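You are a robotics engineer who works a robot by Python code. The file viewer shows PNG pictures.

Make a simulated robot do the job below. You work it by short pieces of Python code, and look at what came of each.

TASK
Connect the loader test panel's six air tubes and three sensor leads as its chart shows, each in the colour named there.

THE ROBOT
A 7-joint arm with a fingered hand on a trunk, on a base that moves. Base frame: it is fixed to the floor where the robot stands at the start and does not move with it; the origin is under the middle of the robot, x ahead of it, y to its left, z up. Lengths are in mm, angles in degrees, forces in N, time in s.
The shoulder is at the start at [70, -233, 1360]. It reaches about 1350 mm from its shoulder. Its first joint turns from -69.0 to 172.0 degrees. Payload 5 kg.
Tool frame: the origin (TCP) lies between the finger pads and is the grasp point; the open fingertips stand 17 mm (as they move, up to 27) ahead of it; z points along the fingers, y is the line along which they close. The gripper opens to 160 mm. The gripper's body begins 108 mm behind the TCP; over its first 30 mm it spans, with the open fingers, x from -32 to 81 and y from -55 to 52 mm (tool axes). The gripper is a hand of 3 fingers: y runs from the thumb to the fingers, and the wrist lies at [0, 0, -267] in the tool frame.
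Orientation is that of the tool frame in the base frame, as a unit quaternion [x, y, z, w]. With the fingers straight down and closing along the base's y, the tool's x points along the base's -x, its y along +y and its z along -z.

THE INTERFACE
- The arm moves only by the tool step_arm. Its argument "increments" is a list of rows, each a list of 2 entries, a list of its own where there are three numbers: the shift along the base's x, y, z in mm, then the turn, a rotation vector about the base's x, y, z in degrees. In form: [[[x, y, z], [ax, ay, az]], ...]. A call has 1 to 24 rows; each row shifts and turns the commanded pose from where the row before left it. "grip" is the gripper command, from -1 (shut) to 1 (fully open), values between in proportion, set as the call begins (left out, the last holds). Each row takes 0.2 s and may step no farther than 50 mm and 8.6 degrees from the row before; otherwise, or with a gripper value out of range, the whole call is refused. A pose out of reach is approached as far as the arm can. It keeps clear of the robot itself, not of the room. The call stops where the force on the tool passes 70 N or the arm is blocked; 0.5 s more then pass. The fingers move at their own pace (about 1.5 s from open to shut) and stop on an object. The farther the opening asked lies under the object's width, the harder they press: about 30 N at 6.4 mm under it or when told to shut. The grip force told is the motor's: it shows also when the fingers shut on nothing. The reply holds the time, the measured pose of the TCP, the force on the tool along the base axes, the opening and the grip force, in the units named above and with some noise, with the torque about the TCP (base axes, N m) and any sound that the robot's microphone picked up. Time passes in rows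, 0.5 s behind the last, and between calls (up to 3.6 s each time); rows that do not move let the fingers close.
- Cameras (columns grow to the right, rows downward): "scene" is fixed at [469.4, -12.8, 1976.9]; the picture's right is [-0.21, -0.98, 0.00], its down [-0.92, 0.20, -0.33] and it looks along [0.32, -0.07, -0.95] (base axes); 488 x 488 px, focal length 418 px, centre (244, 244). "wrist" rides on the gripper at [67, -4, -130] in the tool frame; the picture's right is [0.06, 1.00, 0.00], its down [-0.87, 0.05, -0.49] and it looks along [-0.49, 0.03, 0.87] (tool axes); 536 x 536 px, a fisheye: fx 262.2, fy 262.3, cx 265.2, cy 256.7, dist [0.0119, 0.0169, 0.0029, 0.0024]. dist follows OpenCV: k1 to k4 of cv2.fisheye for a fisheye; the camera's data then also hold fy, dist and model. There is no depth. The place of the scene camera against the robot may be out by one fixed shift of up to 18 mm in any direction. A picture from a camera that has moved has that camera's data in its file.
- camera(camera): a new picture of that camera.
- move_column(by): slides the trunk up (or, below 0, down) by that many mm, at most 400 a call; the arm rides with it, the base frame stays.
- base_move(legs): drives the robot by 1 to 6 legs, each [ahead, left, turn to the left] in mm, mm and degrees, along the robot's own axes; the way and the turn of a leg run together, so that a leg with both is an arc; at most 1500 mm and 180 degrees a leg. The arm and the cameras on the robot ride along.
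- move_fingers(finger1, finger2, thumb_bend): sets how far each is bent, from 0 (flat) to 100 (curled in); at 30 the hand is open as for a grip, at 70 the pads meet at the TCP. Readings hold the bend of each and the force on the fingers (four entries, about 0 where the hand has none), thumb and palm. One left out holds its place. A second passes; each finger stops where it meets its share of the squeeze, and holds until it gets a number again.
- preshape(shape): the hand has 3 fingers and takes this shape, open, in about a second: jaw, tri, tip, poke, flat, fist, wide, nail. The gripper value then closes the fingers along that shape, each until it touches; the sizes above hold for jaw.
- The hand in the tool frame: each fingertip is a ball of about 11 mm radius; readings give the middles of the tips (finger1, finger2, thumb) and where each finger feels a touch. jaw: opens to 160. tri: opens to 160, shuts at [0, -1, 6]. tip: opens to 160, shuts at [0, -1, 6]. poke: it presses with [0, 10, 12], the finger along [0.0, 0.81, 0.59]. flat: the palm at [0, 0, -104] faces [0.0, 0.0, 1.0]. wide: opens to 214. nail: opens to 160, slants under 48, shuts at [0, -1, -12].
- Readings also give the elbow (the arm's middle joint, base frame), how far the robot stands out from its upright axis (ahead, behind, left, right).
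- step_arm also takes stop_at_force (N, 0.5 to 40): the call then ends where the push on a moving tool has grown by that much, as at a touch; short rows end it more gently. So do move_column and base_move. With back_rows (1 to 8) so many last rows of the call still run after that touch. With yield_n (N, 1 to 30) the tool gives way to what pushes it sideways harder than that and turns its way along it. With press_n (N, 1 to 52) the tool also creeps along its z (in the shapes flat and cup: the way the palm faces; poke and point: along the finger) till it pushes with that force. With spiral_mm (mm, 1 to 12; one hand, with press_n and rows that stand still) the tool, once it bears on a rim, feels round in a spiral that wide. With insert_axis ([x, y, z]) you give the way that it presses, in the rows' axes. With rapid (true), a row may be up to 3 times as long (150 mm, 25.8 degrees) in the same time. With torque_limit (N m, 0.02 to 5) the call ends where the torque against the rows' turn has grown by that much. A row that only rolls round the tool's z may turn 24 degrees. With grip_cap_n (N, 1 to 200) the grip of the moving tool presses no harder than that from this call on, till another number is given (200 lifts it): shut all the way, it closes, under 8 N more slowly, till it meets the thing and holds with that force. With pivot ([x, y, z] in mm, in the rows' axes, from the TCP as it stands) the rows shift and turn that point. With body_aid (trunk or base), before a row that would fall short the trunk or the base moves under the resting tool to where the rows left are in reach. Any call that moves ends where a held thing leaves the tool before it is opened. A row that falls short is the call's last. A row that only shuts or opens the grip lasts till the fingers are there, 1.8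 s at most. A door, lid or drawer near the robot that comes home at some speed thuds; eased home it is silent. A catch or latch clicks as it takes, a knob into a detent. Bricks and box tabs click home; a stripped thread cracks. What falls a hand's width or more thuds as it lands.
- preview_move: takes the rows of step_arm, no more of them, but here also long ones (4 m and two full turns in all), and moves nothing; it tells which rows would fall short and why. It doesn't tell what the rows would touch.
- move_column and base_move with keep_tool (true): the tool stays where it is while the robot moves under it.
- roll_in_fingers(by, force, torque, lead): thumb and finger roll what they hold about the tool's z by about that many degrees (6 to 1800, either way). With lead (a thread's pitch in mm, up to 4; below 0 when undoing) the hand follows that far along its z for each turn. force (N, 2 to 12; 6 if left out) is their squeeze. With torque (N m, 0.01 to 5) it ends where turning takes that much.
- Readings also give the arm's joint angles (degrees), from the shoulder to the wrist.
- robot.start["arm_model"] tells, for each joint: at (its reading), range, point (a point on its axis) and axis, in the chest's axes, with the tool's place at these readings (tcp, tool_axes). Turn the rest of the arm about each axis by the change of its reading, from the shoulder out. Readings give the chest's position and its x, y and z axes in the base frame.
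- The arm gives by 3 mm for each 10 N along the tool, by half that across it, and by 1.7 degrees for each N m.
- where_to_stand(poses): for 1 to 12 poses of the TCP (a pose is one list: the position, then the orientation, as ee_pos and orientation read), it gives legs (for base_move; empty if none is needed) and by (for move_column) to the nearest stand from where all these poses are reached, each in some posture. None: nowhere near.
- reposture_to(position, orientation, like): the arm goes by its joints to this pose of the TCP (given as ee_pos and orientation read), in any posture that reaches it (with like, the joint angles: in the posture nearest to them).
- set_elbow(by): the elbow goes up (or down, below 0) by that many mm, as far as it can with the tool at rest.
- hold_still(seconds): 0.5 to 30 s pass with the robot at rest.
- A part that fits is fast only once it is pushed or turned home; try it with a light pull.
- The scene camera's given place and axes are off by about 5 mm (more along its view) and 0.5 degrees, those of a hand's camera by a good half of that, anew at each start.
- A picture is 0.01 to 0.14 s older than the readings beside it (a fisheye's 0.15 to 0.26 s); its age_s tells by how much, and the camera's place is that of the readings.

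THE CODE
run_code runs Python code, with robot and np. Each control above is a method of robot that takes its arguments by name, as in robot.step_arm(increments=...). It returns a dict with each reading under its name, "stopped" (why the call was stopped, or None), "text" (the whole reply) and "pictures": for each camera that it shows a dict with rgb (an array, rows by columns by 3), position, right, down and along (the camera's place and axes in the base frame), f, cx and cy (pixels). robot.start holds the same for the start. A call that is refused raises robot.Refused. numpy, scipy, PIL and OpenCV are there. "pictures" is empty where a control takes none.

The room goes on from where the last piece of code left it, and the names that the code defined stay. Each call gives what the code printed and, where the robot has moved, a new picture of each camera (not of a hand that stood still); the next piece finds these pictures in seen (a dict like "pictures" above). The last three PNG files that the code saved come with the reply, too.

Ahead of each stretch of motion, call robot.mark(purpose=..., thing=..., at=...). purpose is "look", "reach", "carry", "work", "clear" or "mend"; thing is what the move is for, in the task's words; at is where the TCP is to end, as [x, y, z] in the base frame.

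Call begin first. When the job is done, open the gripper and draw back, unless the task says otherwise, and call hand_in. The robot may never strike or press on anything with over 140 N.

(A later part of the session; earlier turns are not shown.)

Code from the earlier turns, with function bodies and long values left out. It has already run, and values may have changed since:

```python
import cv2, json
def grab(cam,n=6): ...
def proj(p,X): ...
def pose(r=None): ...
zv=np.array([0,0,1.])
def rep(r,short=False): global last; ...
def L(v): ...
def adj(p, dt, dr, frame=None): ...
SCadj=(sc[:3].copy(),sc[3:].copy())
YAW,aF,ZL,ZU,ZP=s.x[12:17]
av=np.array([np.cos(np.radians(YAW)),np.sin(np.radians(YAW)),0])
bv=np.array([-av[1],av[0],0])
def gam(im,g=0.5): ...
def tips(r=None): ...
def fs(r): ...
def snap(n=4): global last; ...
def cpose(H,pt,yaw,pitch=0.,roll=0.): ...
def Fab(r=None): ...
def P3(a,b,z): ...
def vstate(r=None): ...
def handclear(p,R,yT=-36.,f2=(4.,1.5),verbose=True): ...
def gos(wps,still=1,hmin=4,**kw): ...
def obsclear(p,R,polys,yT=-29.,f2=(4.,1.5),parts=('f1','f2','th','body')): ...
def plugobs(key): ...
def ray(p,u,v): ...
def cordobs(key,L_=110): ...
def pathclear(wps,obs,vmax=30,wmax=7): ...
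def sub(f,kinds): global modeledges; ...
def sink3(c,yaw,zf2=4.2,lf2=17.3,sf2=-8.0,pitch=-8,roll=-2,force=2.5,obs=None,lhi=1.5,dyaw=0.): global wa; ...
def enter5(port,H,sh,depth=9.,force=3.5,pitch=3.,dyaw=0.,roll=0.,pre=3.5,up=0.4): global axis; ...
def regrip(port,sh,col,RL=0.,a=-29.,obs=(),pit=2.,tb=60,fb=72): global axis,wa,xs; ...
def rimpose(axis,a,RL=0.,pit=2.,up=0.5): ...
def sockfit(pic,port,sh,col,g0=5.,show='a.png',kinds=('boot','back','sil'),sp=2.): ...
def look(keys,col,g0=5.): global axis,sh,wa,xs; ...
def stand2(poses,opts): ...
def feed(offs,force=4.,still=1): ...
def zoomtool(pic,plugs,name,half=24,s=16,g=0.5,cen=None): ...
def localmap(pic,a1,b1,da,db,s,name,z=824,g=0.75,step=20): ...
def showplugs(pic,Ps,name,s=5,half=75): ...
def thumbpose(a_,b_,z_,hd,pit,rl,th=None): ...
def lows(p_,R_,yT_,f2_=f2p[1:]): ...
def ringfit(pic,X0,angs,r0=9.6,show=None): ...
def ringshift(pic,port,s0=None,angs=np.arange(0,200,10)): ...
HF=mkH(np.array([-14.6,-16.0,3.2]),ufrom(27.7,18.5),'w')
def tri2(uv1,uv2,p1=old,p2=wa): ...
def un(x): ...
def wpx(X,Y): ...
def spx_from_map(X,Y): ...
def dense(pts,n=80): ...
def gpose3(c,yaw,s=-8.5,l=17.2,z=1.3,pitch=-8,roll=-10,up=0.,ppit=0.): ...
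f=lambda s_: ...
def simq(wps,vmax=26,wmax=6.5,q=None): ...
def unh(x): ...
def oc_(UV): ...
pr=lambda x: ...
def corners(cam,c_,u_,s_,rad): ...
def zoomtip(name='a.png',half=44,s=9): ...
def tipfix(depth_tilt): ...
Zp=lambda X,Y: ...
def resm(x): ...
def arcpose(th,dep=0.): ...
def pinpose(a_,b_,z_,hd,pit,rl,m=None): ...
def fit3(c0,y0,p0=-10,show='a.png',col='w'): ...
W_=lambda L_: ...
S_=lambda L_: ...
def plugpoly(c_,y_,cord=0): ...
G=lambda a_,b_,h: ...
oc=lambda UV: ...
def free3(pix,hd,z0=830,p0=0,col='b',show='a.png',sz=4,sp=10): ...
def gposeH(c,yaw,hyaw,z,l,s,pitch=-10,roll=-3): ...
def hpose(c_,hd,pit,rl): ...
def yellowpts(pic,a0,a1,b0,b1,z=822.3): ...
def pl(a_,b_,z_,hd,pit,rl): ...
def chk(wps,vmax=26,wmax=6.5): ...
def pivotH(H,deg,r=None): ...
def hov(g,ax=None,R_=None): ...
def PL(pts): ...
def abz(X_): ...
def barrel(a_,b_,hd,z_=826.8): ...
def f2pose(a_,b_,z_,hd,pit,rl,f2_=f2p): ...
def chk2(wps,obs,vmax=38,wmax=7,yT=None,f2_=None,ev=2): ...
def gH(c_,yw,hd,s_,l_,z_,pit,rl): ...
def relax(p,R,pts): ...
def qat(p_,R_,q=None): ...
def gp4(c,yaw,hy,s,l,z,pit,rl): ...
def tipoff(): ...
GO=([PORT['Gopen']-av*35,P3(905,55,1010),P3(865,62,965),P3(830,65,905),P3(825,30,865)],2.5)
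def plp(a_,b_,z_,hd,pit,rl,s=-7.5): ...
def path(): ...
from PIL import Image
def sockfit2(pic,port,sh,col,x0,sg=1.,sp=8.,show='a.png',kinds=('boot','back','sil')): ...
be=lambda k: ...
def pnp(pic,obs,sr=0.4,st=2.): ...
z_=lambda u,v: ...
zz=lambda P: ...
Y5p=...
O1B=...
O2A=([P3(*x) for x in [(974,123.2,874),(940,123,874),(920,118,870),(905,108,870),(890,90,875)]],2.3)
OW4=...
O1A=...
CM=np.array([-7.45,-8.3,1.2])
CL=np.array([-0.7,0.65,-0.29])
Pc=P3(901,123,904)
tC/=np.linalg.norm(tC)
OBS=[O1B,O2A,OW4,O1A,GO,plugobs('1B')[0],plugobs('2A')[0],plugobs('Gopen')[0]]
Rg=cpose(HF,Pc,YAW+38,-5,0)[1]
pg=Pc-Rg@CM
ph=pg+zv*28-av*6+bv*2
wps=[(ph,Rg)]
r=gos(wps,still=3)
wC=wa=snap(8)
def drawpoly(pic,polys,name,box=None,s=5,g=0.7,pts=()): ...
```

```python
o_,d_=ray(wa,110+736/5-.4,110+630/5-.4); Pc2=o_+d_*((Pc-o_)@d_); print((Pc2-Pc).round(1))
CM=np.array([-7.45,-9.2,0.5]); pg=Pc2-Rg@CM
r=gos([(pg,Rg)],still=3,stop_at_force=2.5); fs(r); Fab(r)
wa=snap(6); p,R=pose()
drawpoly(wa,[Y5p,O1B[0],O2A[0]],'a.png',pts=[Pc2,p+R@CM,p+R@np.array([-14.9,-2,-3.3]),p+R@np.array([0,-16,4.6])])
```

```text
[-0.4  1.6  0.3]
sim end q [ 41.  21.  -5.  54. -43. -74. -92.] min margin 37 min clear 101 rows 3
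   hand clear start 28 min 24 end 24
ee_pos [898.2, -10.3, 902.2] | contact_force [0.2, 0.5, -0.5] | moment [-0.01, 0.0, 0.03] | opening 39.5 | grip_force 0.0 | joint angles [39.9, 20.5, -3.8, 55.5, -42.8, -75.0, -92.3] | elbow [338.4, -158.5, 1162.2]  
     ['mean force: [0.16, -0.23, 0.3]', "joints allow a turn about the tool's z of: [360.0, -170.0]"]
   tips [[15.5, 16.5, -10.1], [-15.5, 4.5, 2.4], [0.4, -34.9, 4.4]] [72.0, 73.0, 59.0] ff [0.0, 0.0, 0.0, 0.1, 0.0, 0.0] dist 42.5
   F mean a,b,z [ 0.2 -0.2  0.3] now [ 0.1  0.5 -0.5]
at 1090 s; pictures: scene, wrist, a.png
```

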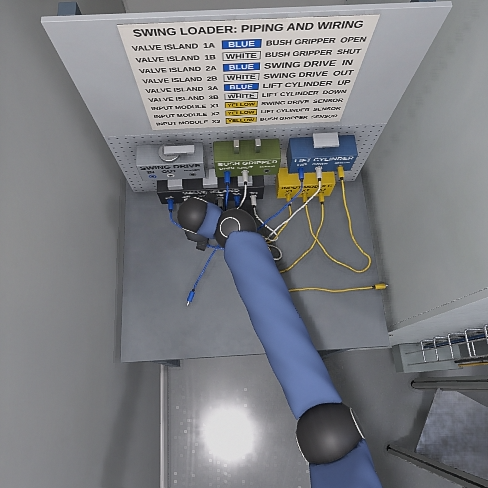

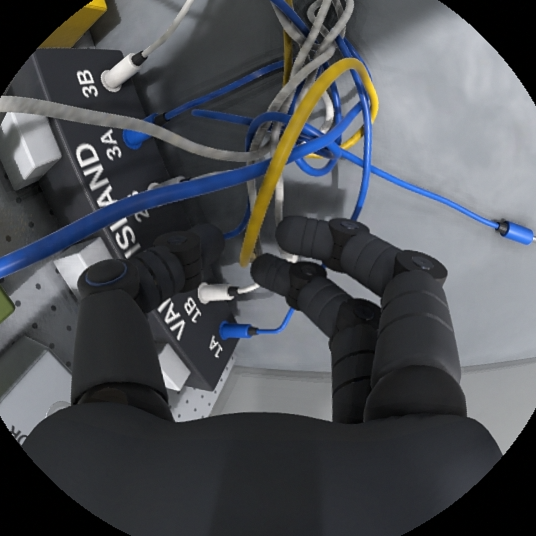

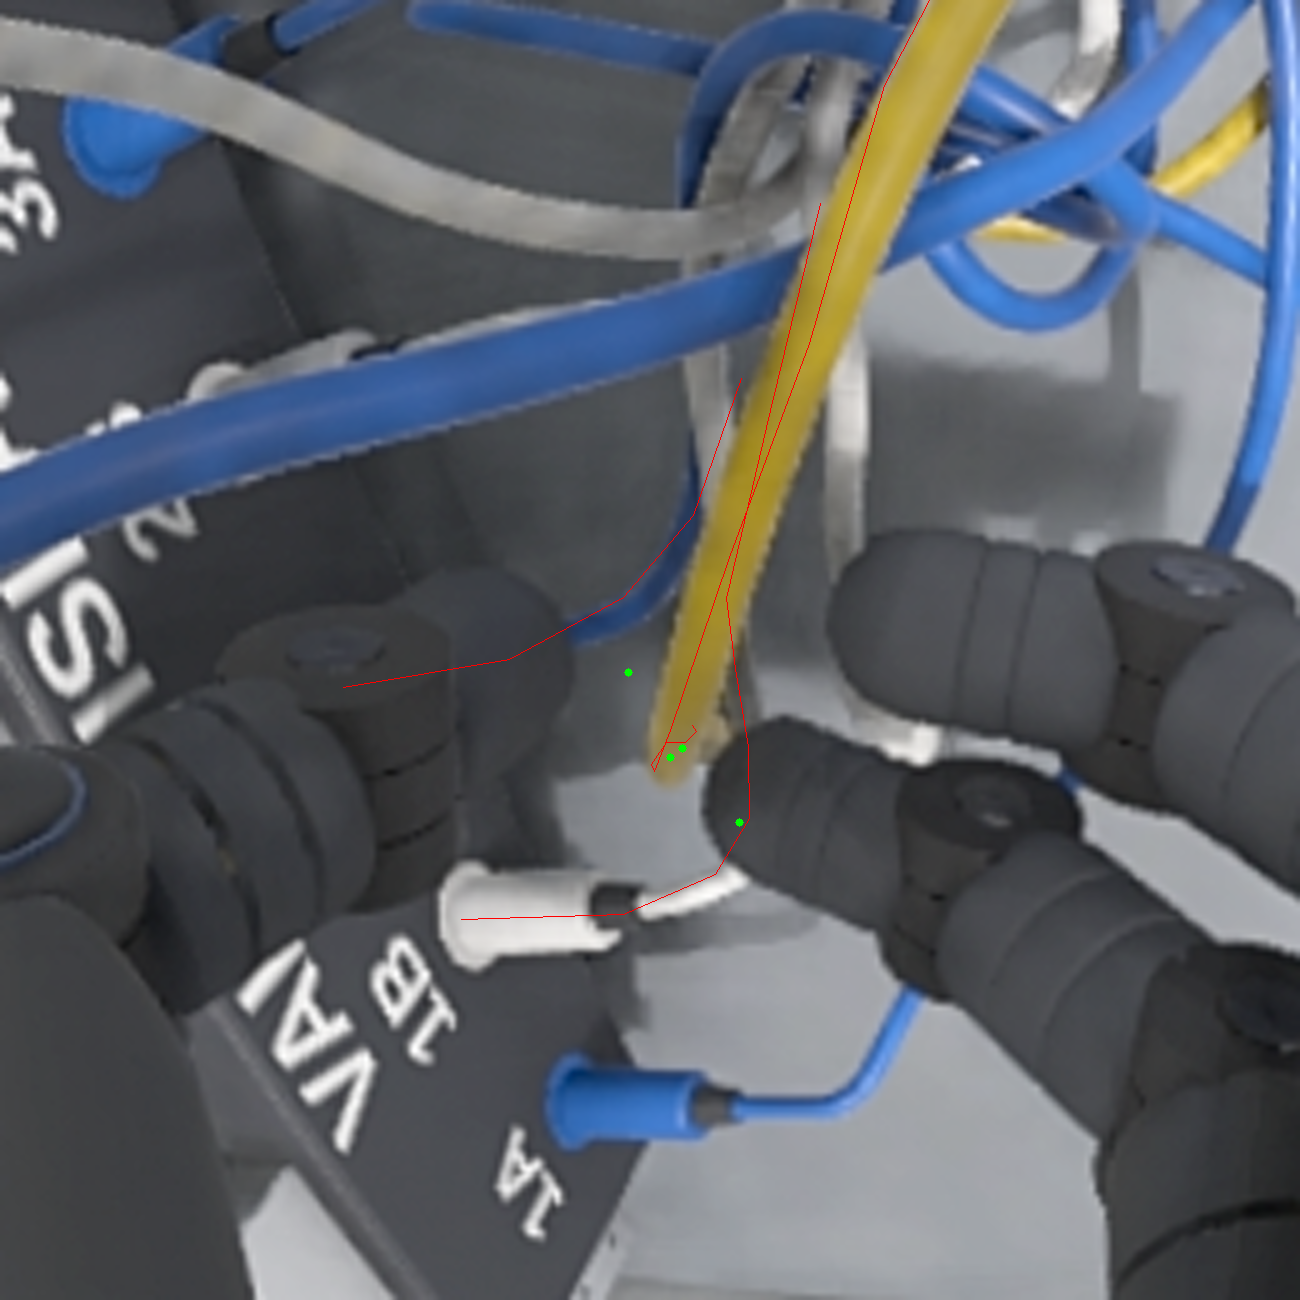

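```python
r=rep(robot.move_fingers(thumb_bend=66,finger2=77.3)); fs(r); Fab(r); vstate(); print(r.get('touch'))
wa=snap(4); p,R=pose()
drawpoly(wa,[],'a.png',pts=[Pc2]+list(tips()[1:]),box=(180,190,310,320),s=8)
```

```text
ee_pos [898.1, -10.3, 902.1] | contact_force [0.3, 0.1, -0.2] | moment [0.01, -0.04, -0.02] | opening 27.8 | grip_force 0.1 | joint angles [39.9, 20.5, -3.9, 55.5, -42.8, -75.0, -92.3] | elbow [338.4, -158.5, 1162.2]  
     ['mean force: [0.09, 0.47, 0.29]']
   tips [[15.5, 16.5, -10.1], [-14.3, -2.1, -4.1], [-0.8, -21.4, 4.3]] [72.0, 76.0, 66.0] ff [0.0, 0.1, 0.1, 0.0, 0.0, 0.0] dist 25.0
   F mean a,b,z [0.  0.5 0.3] now [ 0.3  0.1 -0.2]
   no touch on finger2
None
at 1091 s; pictures: scene, wrist, a.png
```

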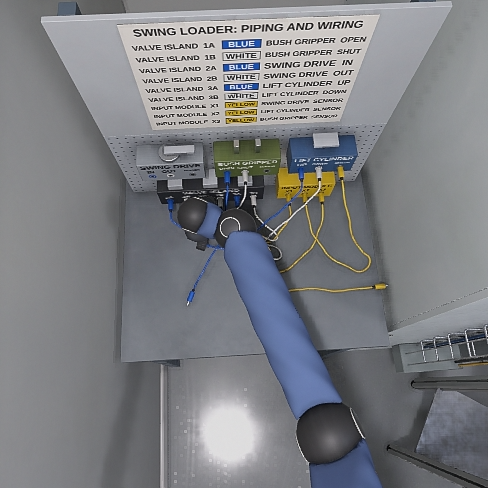

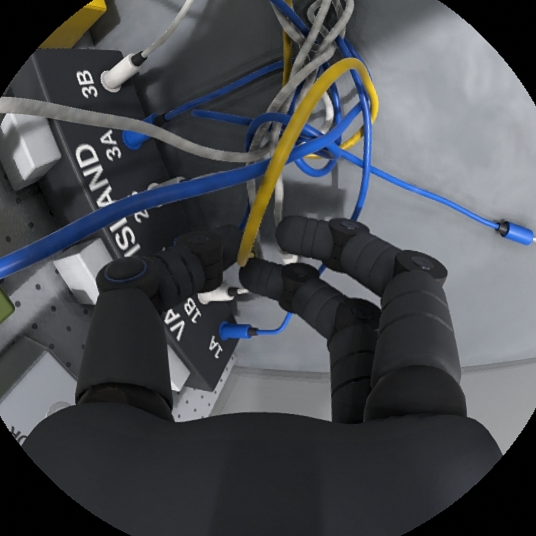

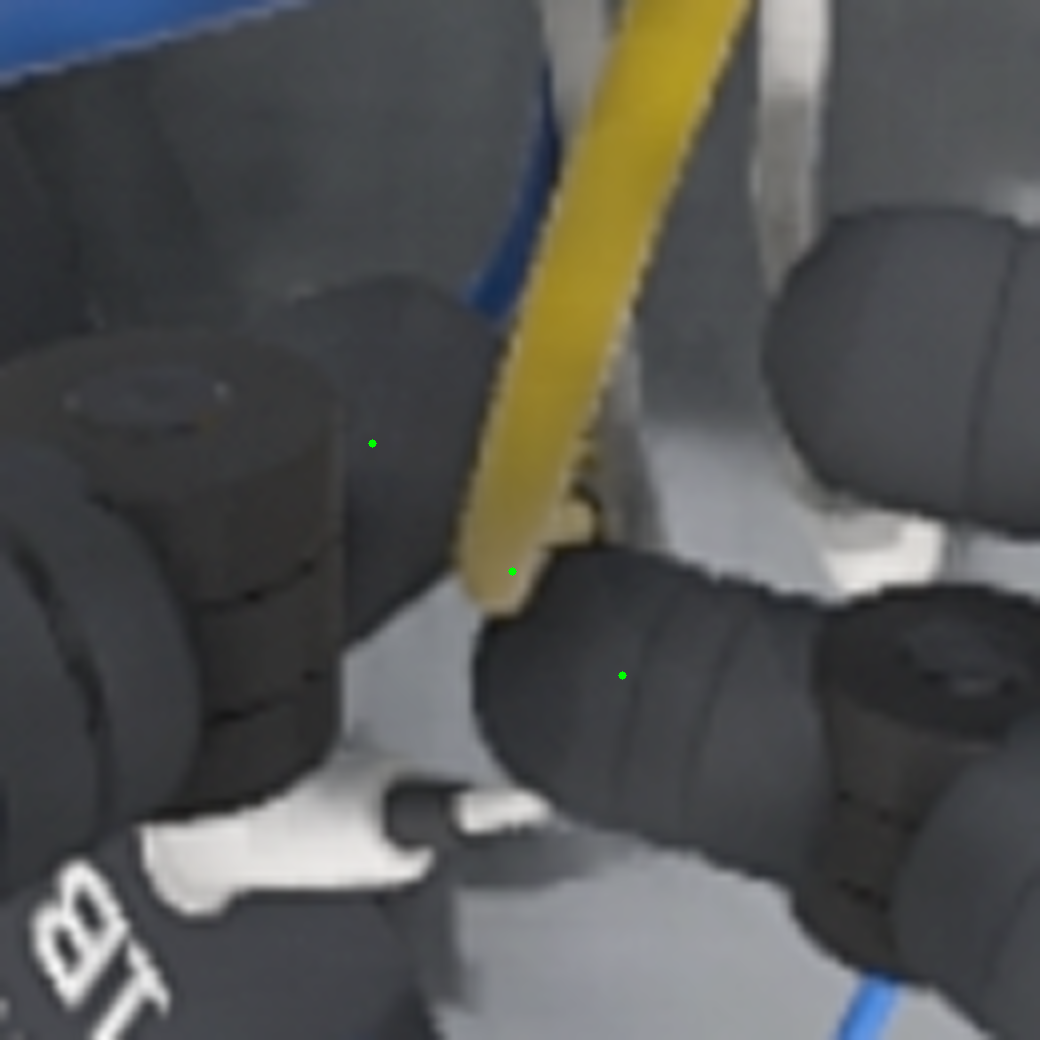

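```python
r=rep(robot.move_fingers(thumb_bend=68.5,finger2=78.3)); fs(r); Fab(r); vstate(); print(r.get('touch'))
wa=snap(4); p,R=pose()
drawpoly(wa,[],'a.png',pts=[Pc2]+list(tips()[1:]),box=(180,190,310,320),s=8)
```

```text
ee_pos [898.2, -10.3, 902.1] | contact_force [-0.3, 0.3, -0.2] | moment [-0.01, -0.01, -0.01] | opening 25.9 | grip_force 0.0 | joint angles [39.9, 20.5, -3.9, 55.5, -42.8, -75.0, -92.3] | elbow [338.4, -158.5, 1162.2]  
     ['mean force: [-0.21, -0.25, -0.06]']
   tips [[15.5, 16.5, -10.1], [-14.3, -2.1, -4.1], [-0.2, -18.2, 6.4]] [72.0, 76.0, 68.0] ff [0.1, 0.0, 0.0, 0.0, 0.0, 0.1] dist 23.8
   F mean a,b,z [-0.2 -0.3 -0.1] now [-0.3  0.3 -0.2]
   no touch on finger2
None
at 1092 s; pictures: scene, wrist, a.png
```

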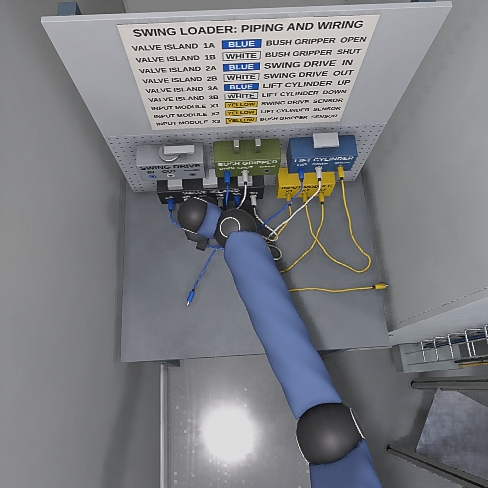

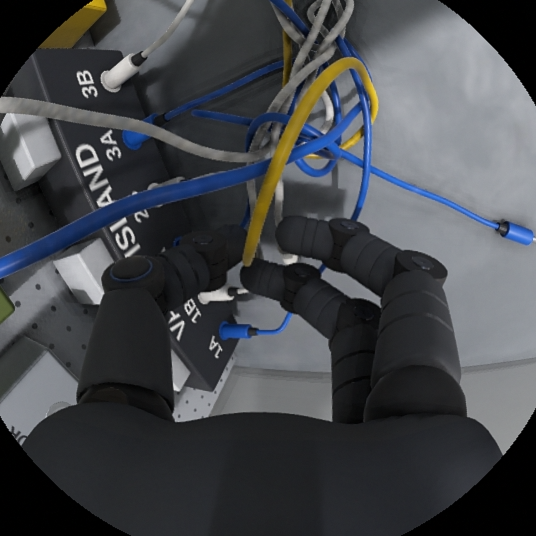

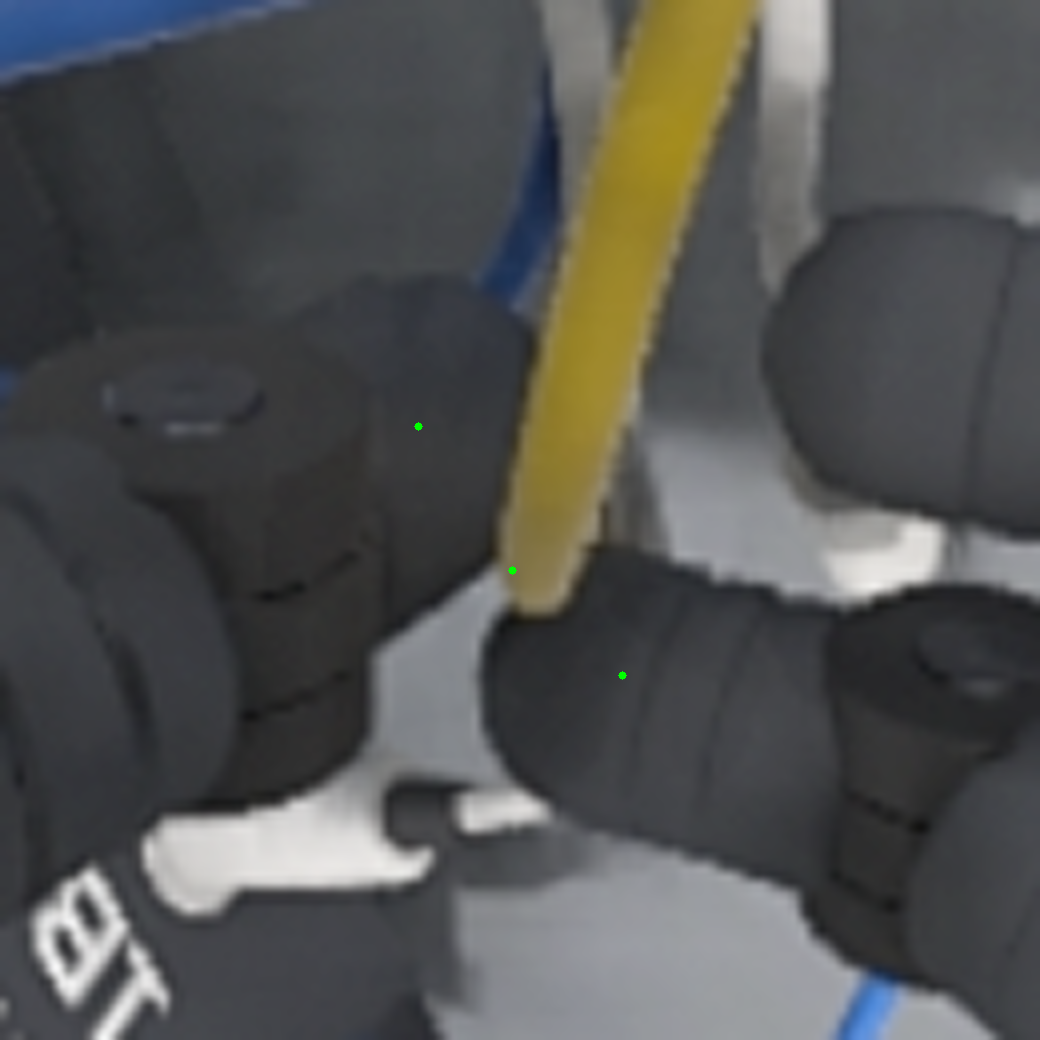

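```python
r=rep(robot.move_fingers(thumb_bend=70,finger2=80)); fs(r); Fab(r); vstate(); print(r.get('touch'))
wa=snap(4); p,R=pose()
drawpoly(wa,[],'a.png',pts=[Pc2]+list(tips()[1:]),box=(180,190,310,320),s=8)
```

```text
ee_pos [898.2, -10.3, 902.1] | contact_force [0.2, -0.4, 0.3] | moment [-0.02, 0.02, -0.02] | opening 24.2 | grip_force 0.0 | joint angles [39.9, 20.5, -3.9, 55.5, -42.8, -75.0, -92.3] | elbow [338.4, -158.5, 1162.2]  
     ['mean force: [0.33, -0.13, 0.25]']
   tips [[15.5, 16.5, -10.1], [-14.5, -1.5, -5.4], [0.2, -15.8, 6.2]] [72.0, 76.0, 69.0] ff [0.1, 0.0, 0.0, 0.1, 0.0, 0.1] dist 23.6
   F mean a,b,z [ 0.3 -0.1  0.2] now [ 0.3 -0.4  0.3]
   no touch on finger2
None
at 1093 s; pictures: scene, wrist, a.png
```

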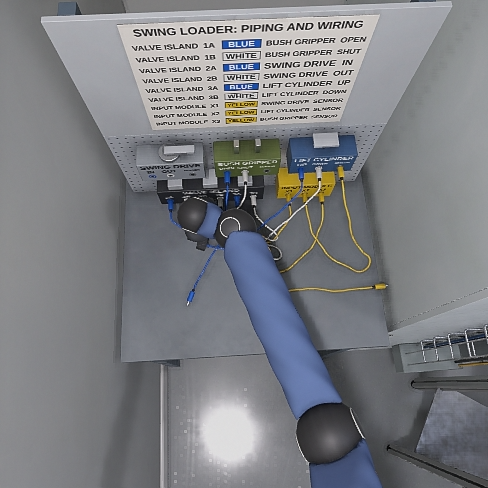

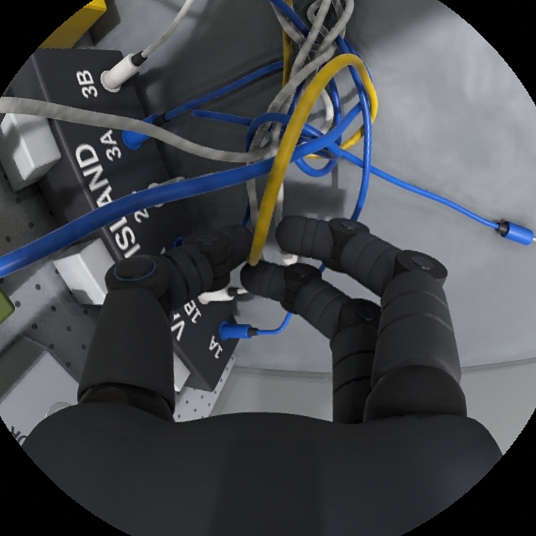

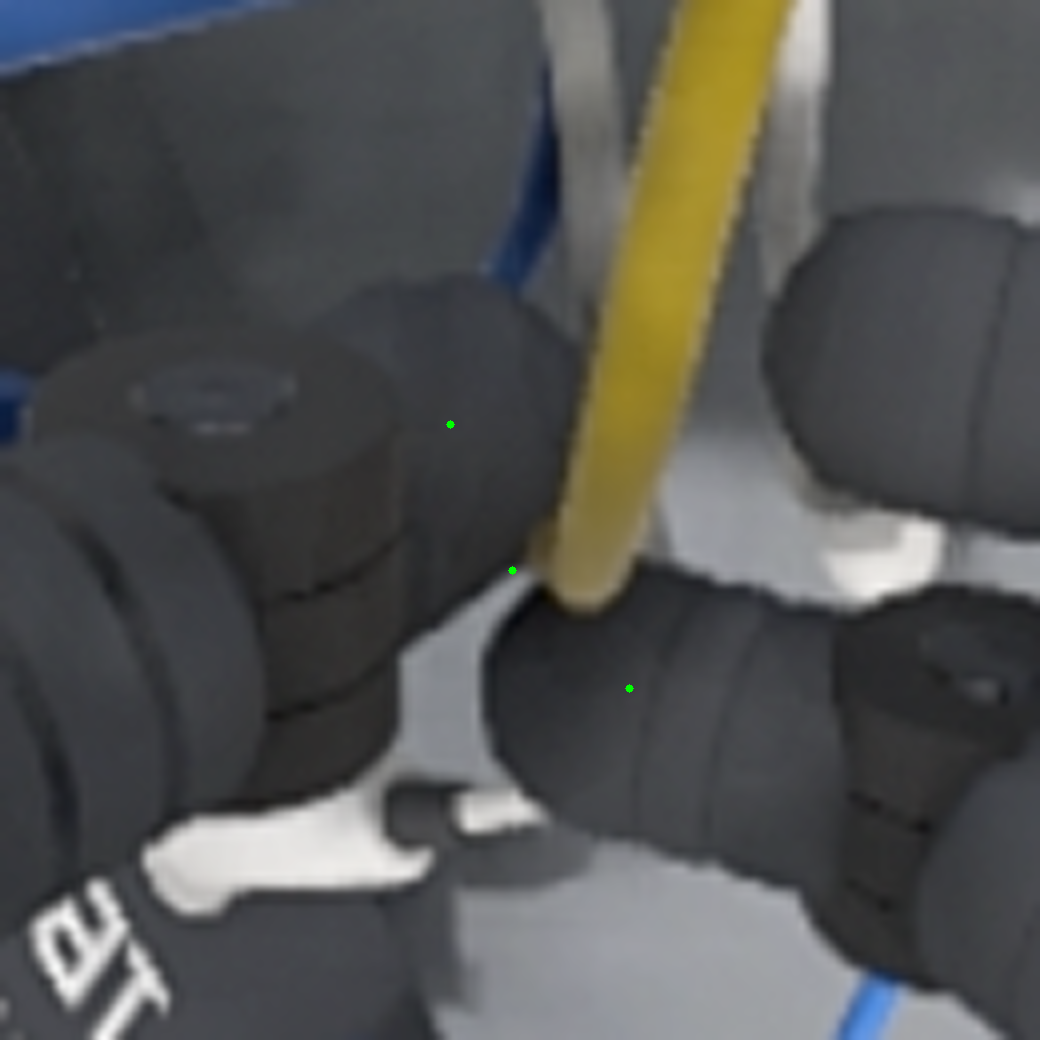

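```python
p,R=pose()
Pr=P3(880,103,918); pr_=Pr-Rg@np.array([-7.4,-10.5,0.5])
for yT,f2_ in ((-31,(3,1.5)),(-18,(-2,-4))):
    print(handclear(pr_,Rg,yT,f2_,False),obsclear(pr_,Rg,OBS+[(Y5p,2.3)],yT,f2_))
print([ (Rg.T@(x-pr_)).round().tolist() for x in Y5p[2:9]])
robot.mark(purpose='mend',thing='yellow lead, to lift its fallen plug out from among the tubes',at=L(pr_))
r=rep(robot.move_fingers(thumb_bend=60.5,finger2=73.5)); fs(r)
r=gos([(pr_,Rg)],still=3,stop_at_force=2.5); fs(r); Fab(r)
wa=snap(4); p,R=pose()
drawpoly(wa,[Y5p],'a.png',pts=list(tips()[1:]))
```

```text
49.8 [14.2, 31.3, 21.6, 45.0, 6.8, 84.4, 55.7, 42.4, 9.2]
55.4 [9.6, 27.3, 15.1, 45.0, 7.1, 86.0, 60.2, 47.6, 1.0]
[[-45.0, -16.0, 43.0], [-34.0, -17.0, 24.0], [-25.0, -18.0, 5.0], [-14.0, -16.0, -16.0], [-2.0, -14.0, -29.0], [14.0, -11.0, -34.0], [28.0, -7.0, -36.0]]
ee_pos [898.2, -10.3, 902.1] | contact_force [-0.1, -0.8, 0.3] | moment [0.0, -0.01, -0.02] | opening 38.1 | grip_force 0.1 | joint angles [39.9, 20.5, -3.9, 55.5, -42.8, -75.0, -92.3] | elbow [338.4, -158.5, 1162.2]  
     ['mean force: [-0.11, -0.05, -0.03]']
   tips [[15.5, 16.5, -10.1], [-15.8, 3.3, 1.9], [-0.2, -32.1, 4.7]] [72.0, 73.0, 60.0] ff [0.1, 0.1, 0.0, 0.0, 0.1, 0.0] dist 38.8
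sim end q [ 37.  20.   1.  61. -47. -78. -91.] min margin 37 min clear 101 rows 3
   hand clear start 25 min 32 end 49
ee_pos [872.6, -28.5, 912.2] | contact_force [-0.5, -0.2, 0.6] | moment [0.0, 0.01, -0.03] | opening 38.1 | grip_force 0.2 | joint angles [36.5, 20.0, 1.0, 61.8, -47.3, -79.4, -90.2] | elbow [316.4, -163.5, 1142.0]  
     ['mean force: [0.07, -0.12, -0.4]', "joints allow a turn about the tool's z of: [360.0, -180.0]"]
   tips [[15.5, 16.5, -10.1], [-15.8, 3.3, 1.9], [-0.2, -32.1, 4.7]] [72.0, 73.0, 60.0] ff [0.0, 0.1, 0.0, 0.0, 0.0, 0.0] dist 38.8
   F mean a,b,z [ 0.1 -0.1 -0.4] now [-0.5 -0.3  0.6]
at 1096 s; pictures: scene, wrist, a.png
```

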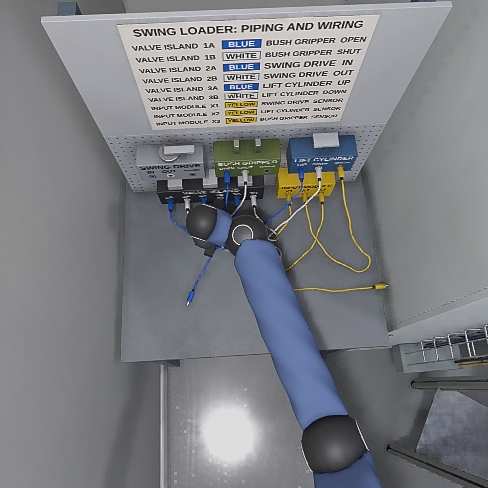

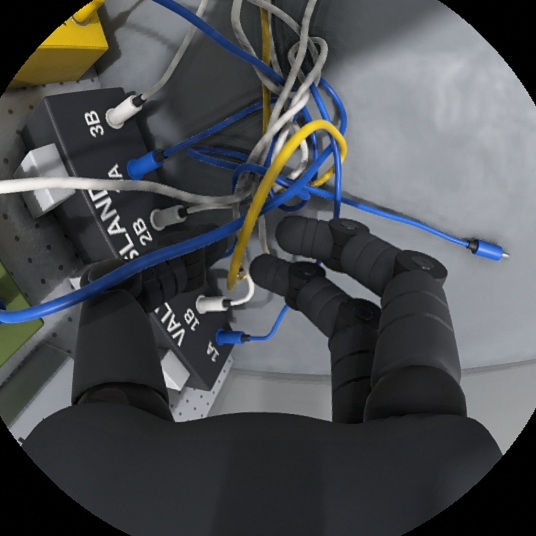

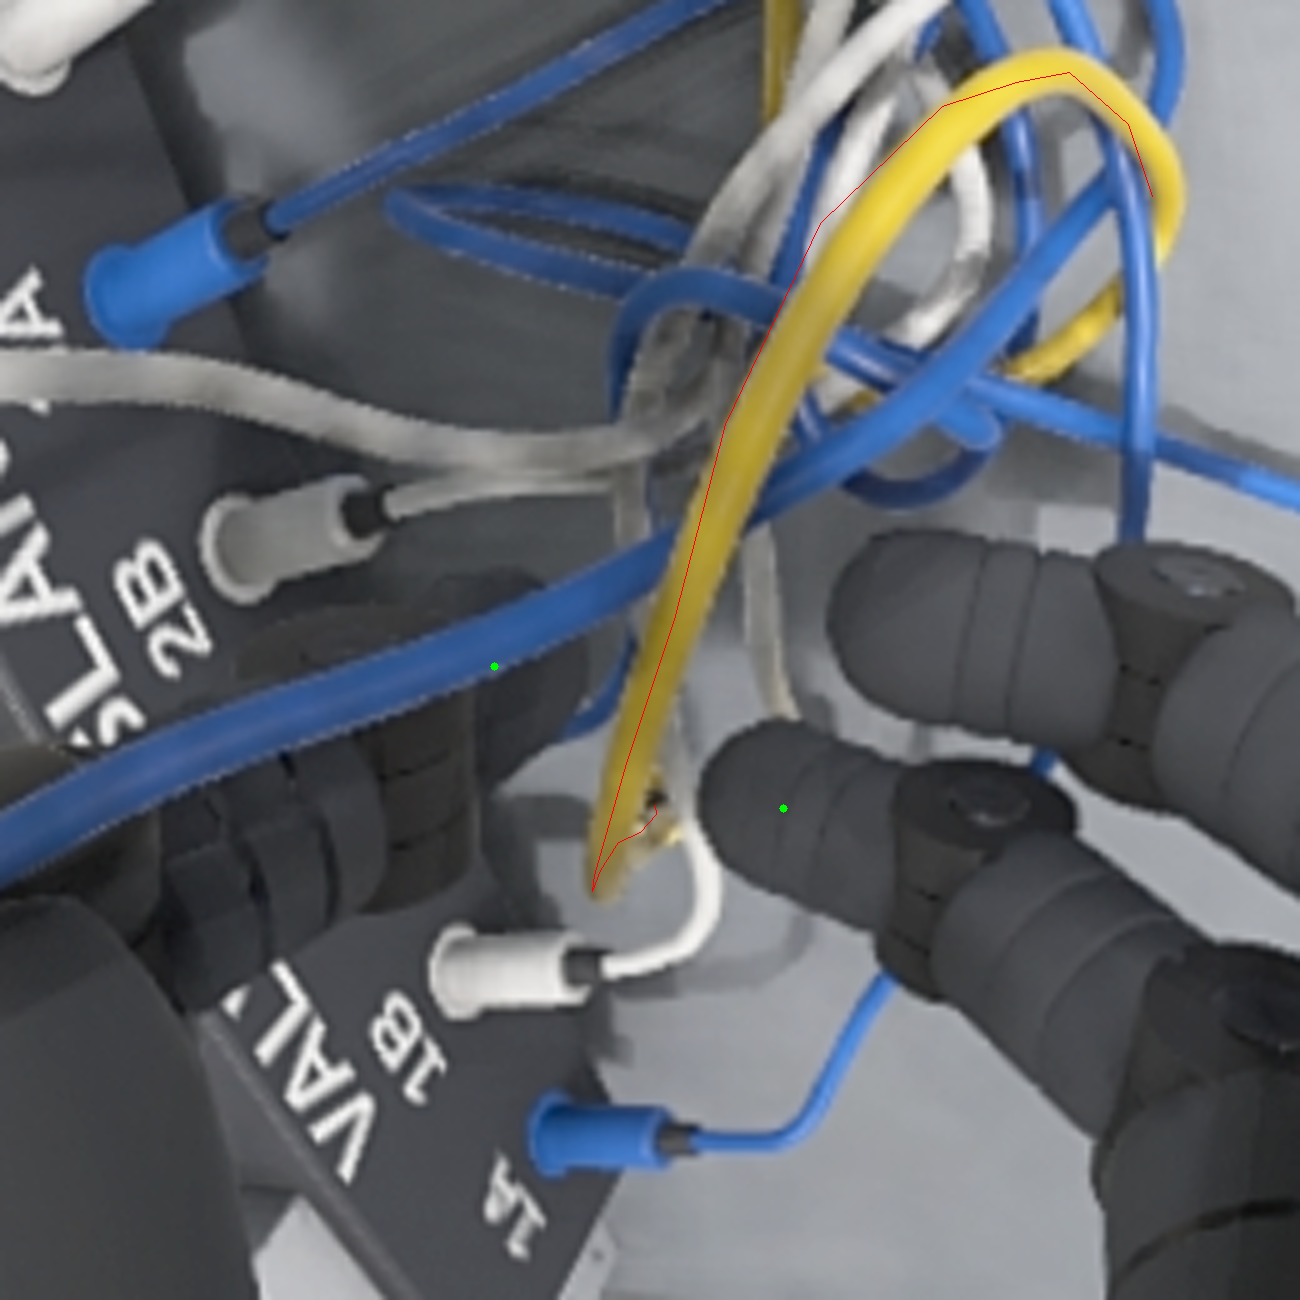

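```python
r=rep(robot.move_fingers(thumb_bend=69.5,finger2=78.5)); fs(r); Fab(r); print(r.get('touch'))
wa=snap(4); p,R=pose()
drawpoly(wa,[Y5p],'a.png',pts=list(tips()[1:]))
RM=np.array([-7.4,-10.5,0.5])
def rp(a_,b_,z_,hd,pit=-5,rl=0):
    R_=cpose(HF,Pc,YAW+hd,pit,rl)[1]; return P3(a_,b_,z_)-R_@RM,R_
wps=[rp(893,120,940,40),rp(888,135,980,48),rp(872,150,1020,60)]
chk2(wps,OBS,vmax=25,ev=1)
```

```text
ee_pos [872.6, -28.4, 912.2] | contact_force [0.3, -0.6, 0.4] | moment [0.0, -0.03, 0.01] | opening 23.3 | grip_force 0.1 | joint angles [36.5, 20.0, 1.0, 61.8, -47.3, -79.4, -90.2] | elbow [316.4, -163.5, 1142.0]  
     ['mean force: [0.23, -0.03, -0.06]']
   tips [[15.5, 16.5, -10.1], [-14.8, -2.8, -4.4], [0.4, -15.7, 4.8]] [72.0, 77.0, 69.0] ff [0.0, 0.1, 0.0, 0.0, 0.1, 0.1] dist 22.0
   F mean a,b,z [ 0.2  0.  -0.1] now [ 0.4 -0.5  0.4]
None
0 [866.  99. 912.] q [ 37.  20.   1.  61. -47. -78. -91.] hc 57.4 [6.2, 24.6, 10.9, 42.8, 6.2, 86.7, 61.8, 50.4]
1 [874. 105. 920.] q [ 38.  20.   0.  59. -47. -78. -91.] hc 52.1 [14.5, 31.3, 22.6, 50.1, 13.9, 81.2, 57.3, 44.7]
2 [881. 116. 936.] q [ 40.  20.   1.  59. -48. -79. -92.] hc 41.1 [32.1, 49.8, 39.4, 67.2, 25.9, 80.0, 60.5, 39.6]
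3 [879. 123. 955.] q [ 40.  19.   3.  60. -52. -80. -94.] hc 41.4 [52.2, 70.3, 59.3, 87.0, 35.4, 89.0, 77.0, 42.3]
4 [877. 130. 976.] q [ 41.  18.   6.  61. -56. -82. -95.] hc 42.9 [73.1, 92.2, 80.4, 108.1, 46.0, 103.4, 96.6, 51.7]
5 [872. 136. 996.] q [ 42.  16.  10.  62. -62. -84. -98.] hc 47.0 [93.5, 113.3, 100.5, 126.2, 57.3, 120.1, 116.0, 67.8]
6 [ 865.  141. 1010.] q [  42.   15.   13.   63.  -67.  -86. -100.] hc 52.6 [108.8, 129.0, 115.7, 138.6, 67.5, 134.4, 131.8, 82.0]
7 [ 862.  143. 1017.] q [  43.   14.   15.   63.  -70.  -88. -100.] hc 55.7 [116.1, 136.3, 122.4, 144.6, 72.8, 141.4, 139.3, 88.6]
at 1097 s; pictures: scene, wrist, a.png
```

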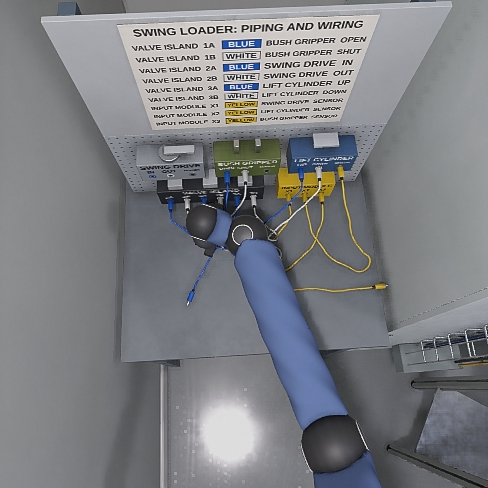

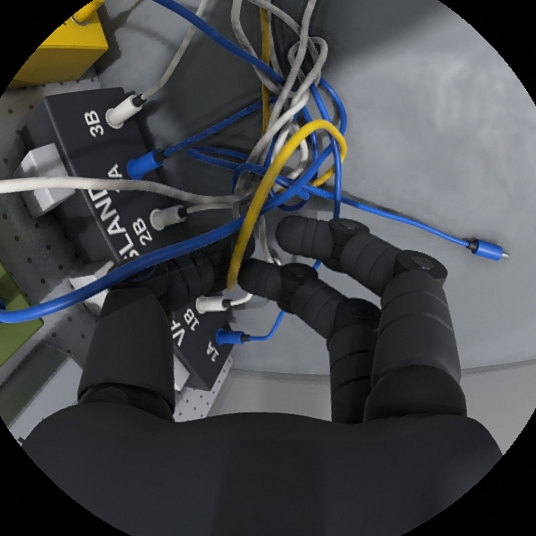

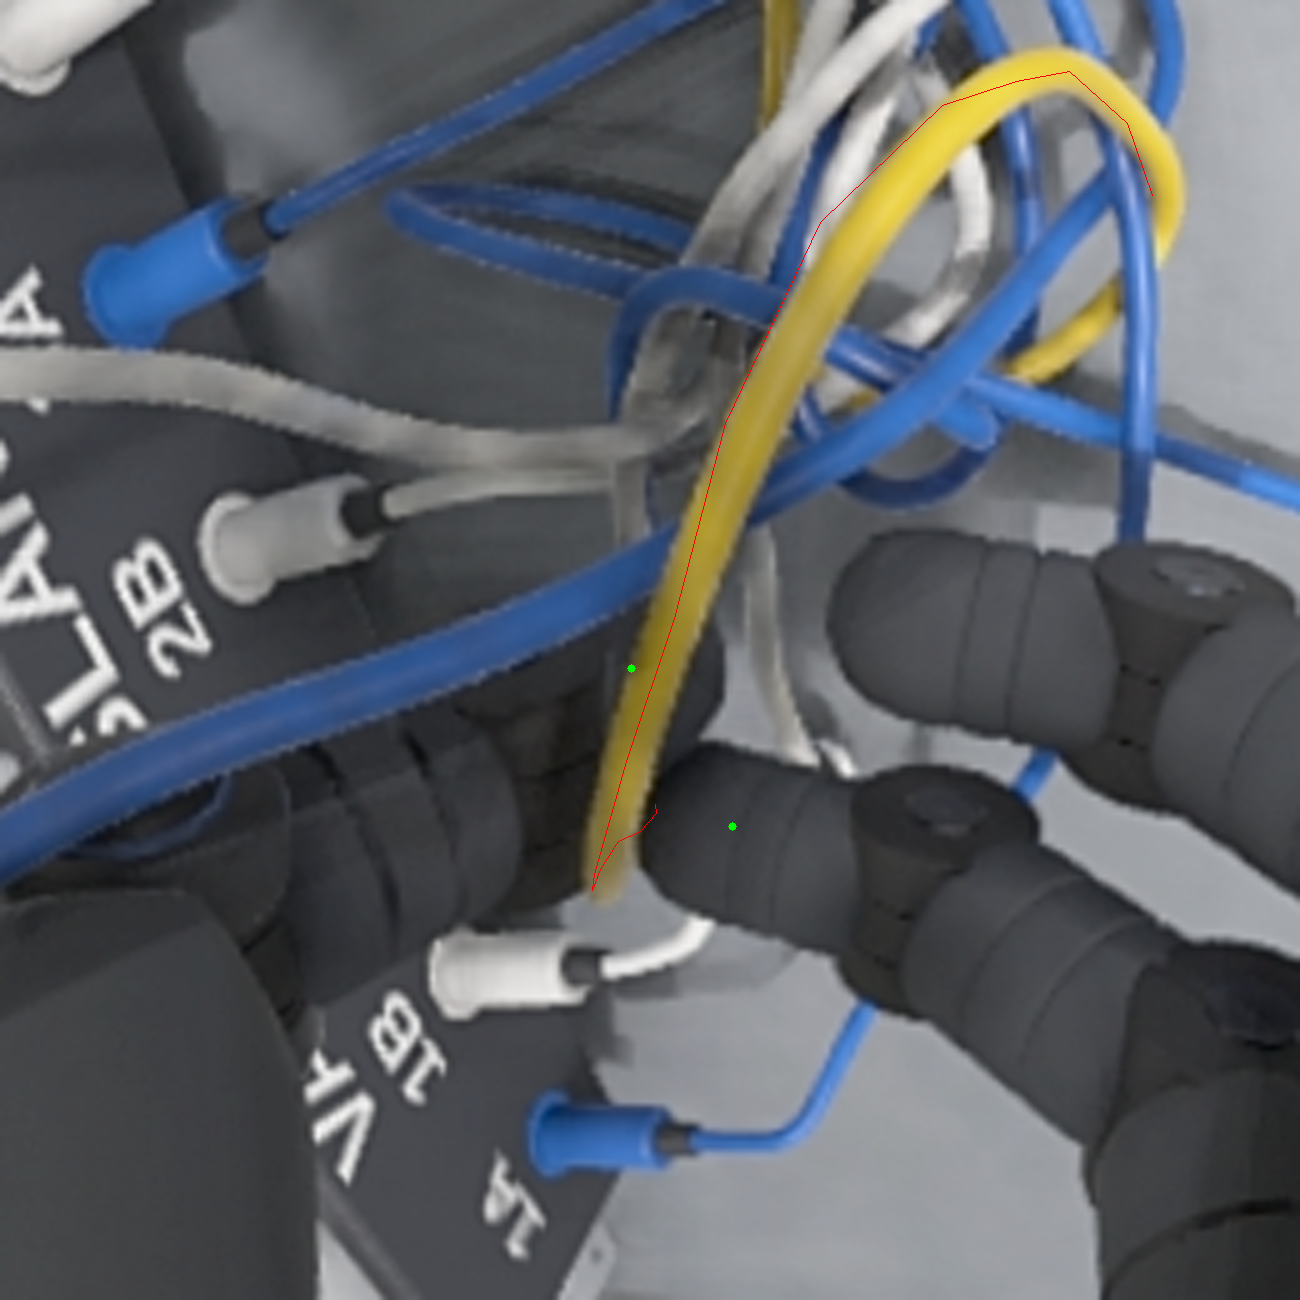

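```python
wps=[rp(893,120,940,40),rp(890,132,980,45),rp(875,145,1015,52)]
r=gos(wps,still=4,vmax=18); fs(r); Fab(r)
wa=snap(5); p,R=pose()
Image.fromarray(gam(wa['rgb'],0.75)).resize((1340,1340),Image.LANCZOS).save('a.png')
```

```text
sim end q [ 42.  14.  13.  64. -63. -88. -97.] min margin 21 min clear 110 rows 9
   hand clear start 57 min 41 end 55
ee_pos [875.7, 11.5, 1011.9] | contact_force [-0.3, -0.7, -0.4] | moment [0.01, 0.02, 0.02] | opening 22.8 | grip_force 0.1 | joint angles [41.3, 13.6, 13.2, 65.5, -62.9, -89.4, -96.9] | elbow [337.4, -100.9, 1162.1]  
     ['mean force: [-0.36, -0.1, -0.45]', "joints allow a turn about the tool's z of: [360.0, -120.0]"]
   tips [[15.5, 16.5, -10.1], [-15.2, -4.2, -4.9], [0.4, -15.7, 4.8]] [72.0, 77.0, 69.0] ff [0.0, 0.1, 0.0, 0.0, 0.1, 0.1] dist 21.7
   F mean a,b,z [-0.3 -0.2 -0.4] now [-0.2 -0.7 -0.4]
at 1099 s; pictures: scene, wrist, a.png
```

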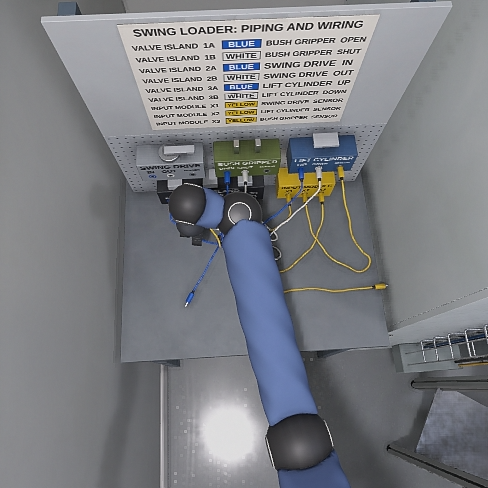

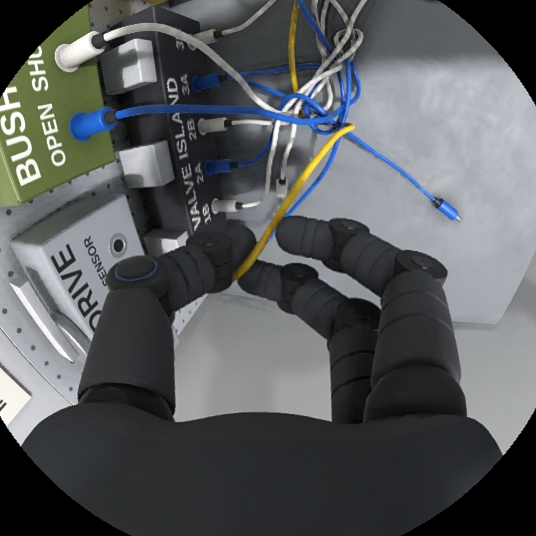

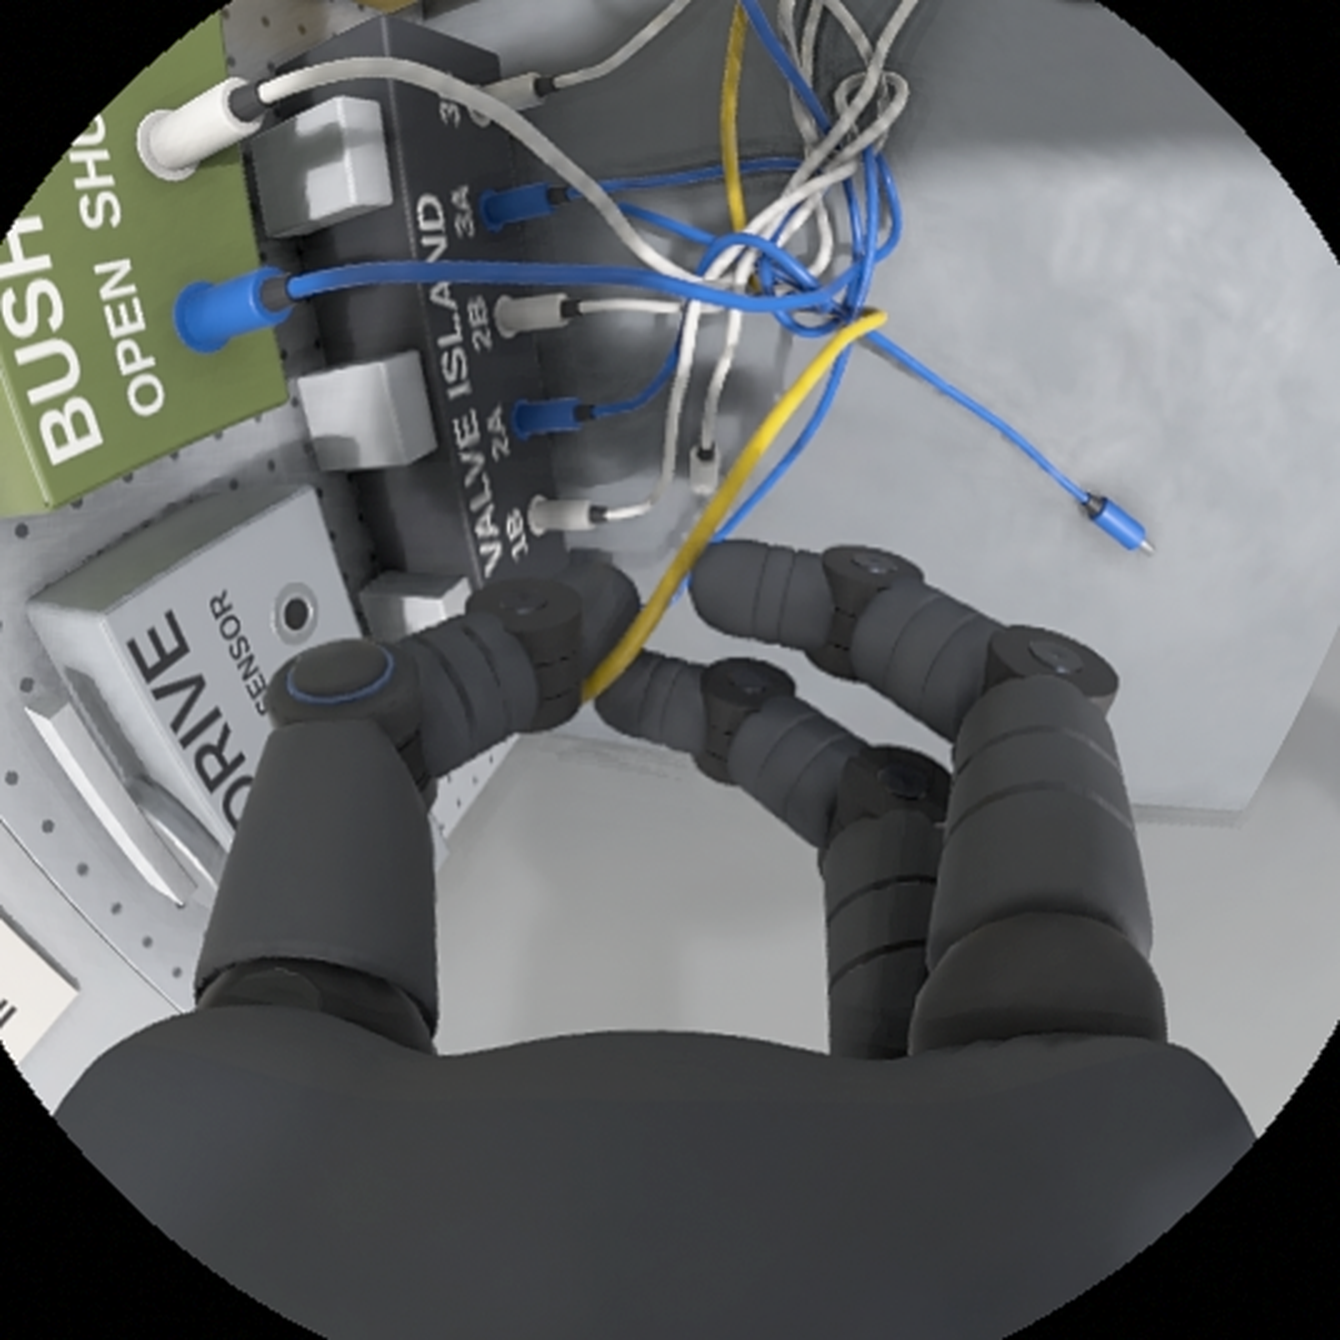

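```python
wps=[rp(848,170,1012,56,-5,-3),rp(826,186,985,60,-5,-6)]
chk2(wps,OBS,vmax=18,ev=2)
robot.mark(purpose='mend',thing='lay the yellow lead plug on the open table to grip it anew',at=L(wps[-1][0]))
r=gos(wps,still=4,vmax=18); fs(r); Fab(r)
wa=snap(5); p,R=pose(); sc=adj(grab('scene',6),*SCadj)
Image.fromarray(gam(wa['rgb'],0.75)).resize((1340,1340),Image.LANCZOS).save('a.png')
Image.fromarray(sc['rgb'][170:320,120:290]).resize((1190,1050),Image.LANCZOS).save('b.png')
```

```text
0 [ 865.  140. 1012.] q [ 41.  14.  12.  64. -62. -88. -97.] hc 53.9 [109.9, 129.6, 115.6, 140.7, 68.9, 136.3, 133.4, 79.2]
2 [ 849.  154. 1011.] q [ 40.  13.  11.  67. -64. -89. -97.] hc 70.7 [114.5, 135.4, 120.6, 137.8, 84.9, 141.1, 141.8, 100.1]
4 [ 832.  168. 1005.] q [ 38.  13.   9.  70. -64. -88. -97.] hc 90.0 [119.7, 141.1, 125.9, 133.4, 100.8, 146.2, 150.5, 122.6]
6 [819. 177. 986.] q [ 36.  15.   4.  72. -63. -84. -97.] hc 104.4 [114.0, 135.3, 121.2, 117.5, 107.0, 140.5, 148.0, 136.0]
7 [816. 178. 981.] q [ 35.  15.   3.  72. -62. -83. -97.] hc 107.0 [112.3, 133.6, 119.8, 113.6, 107.5, 138.8, 146.9, 138.3]
sim end q [ 35.  15.   3.  72. -62. -83. -97.] min margin 20 min clear 125 rows 7
   hand clear start 54 min 60 end 107
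ee_pos [833.5, 57.1, 980.5] | contact_force [0.4, -0.1, -1.1] | moment [-0.03, 0.03, -0.02] | opening 22.7 | grip_force 0.0 | joint angles [35.6, 14.6, 4.6, 72.9, -64.0, -84.8, -97.0] | elbow [299.5, -119.6, 1124.5]  
     ['mean force: [-0.17, -0.01, -0.3]', "joints allow a turn about the tool's z of: [360.0, -120.0]"]
   tips [[15.5, 16.5, -10.1], [-15.2, -4.2, -4.9], [0.4, -15.7, 4.8]] [72.0, 77.0, 69.0] ff [0.0, 0.1, 0.0, 0.1, 0.0, 0.0] dist 21.7
   F mean a,b,z [-0.2 -0.  -0.3] now [ 0.4 -0.  -1.1]
at 1102 s; pictures: scene, wrist, a.png, b.png
```

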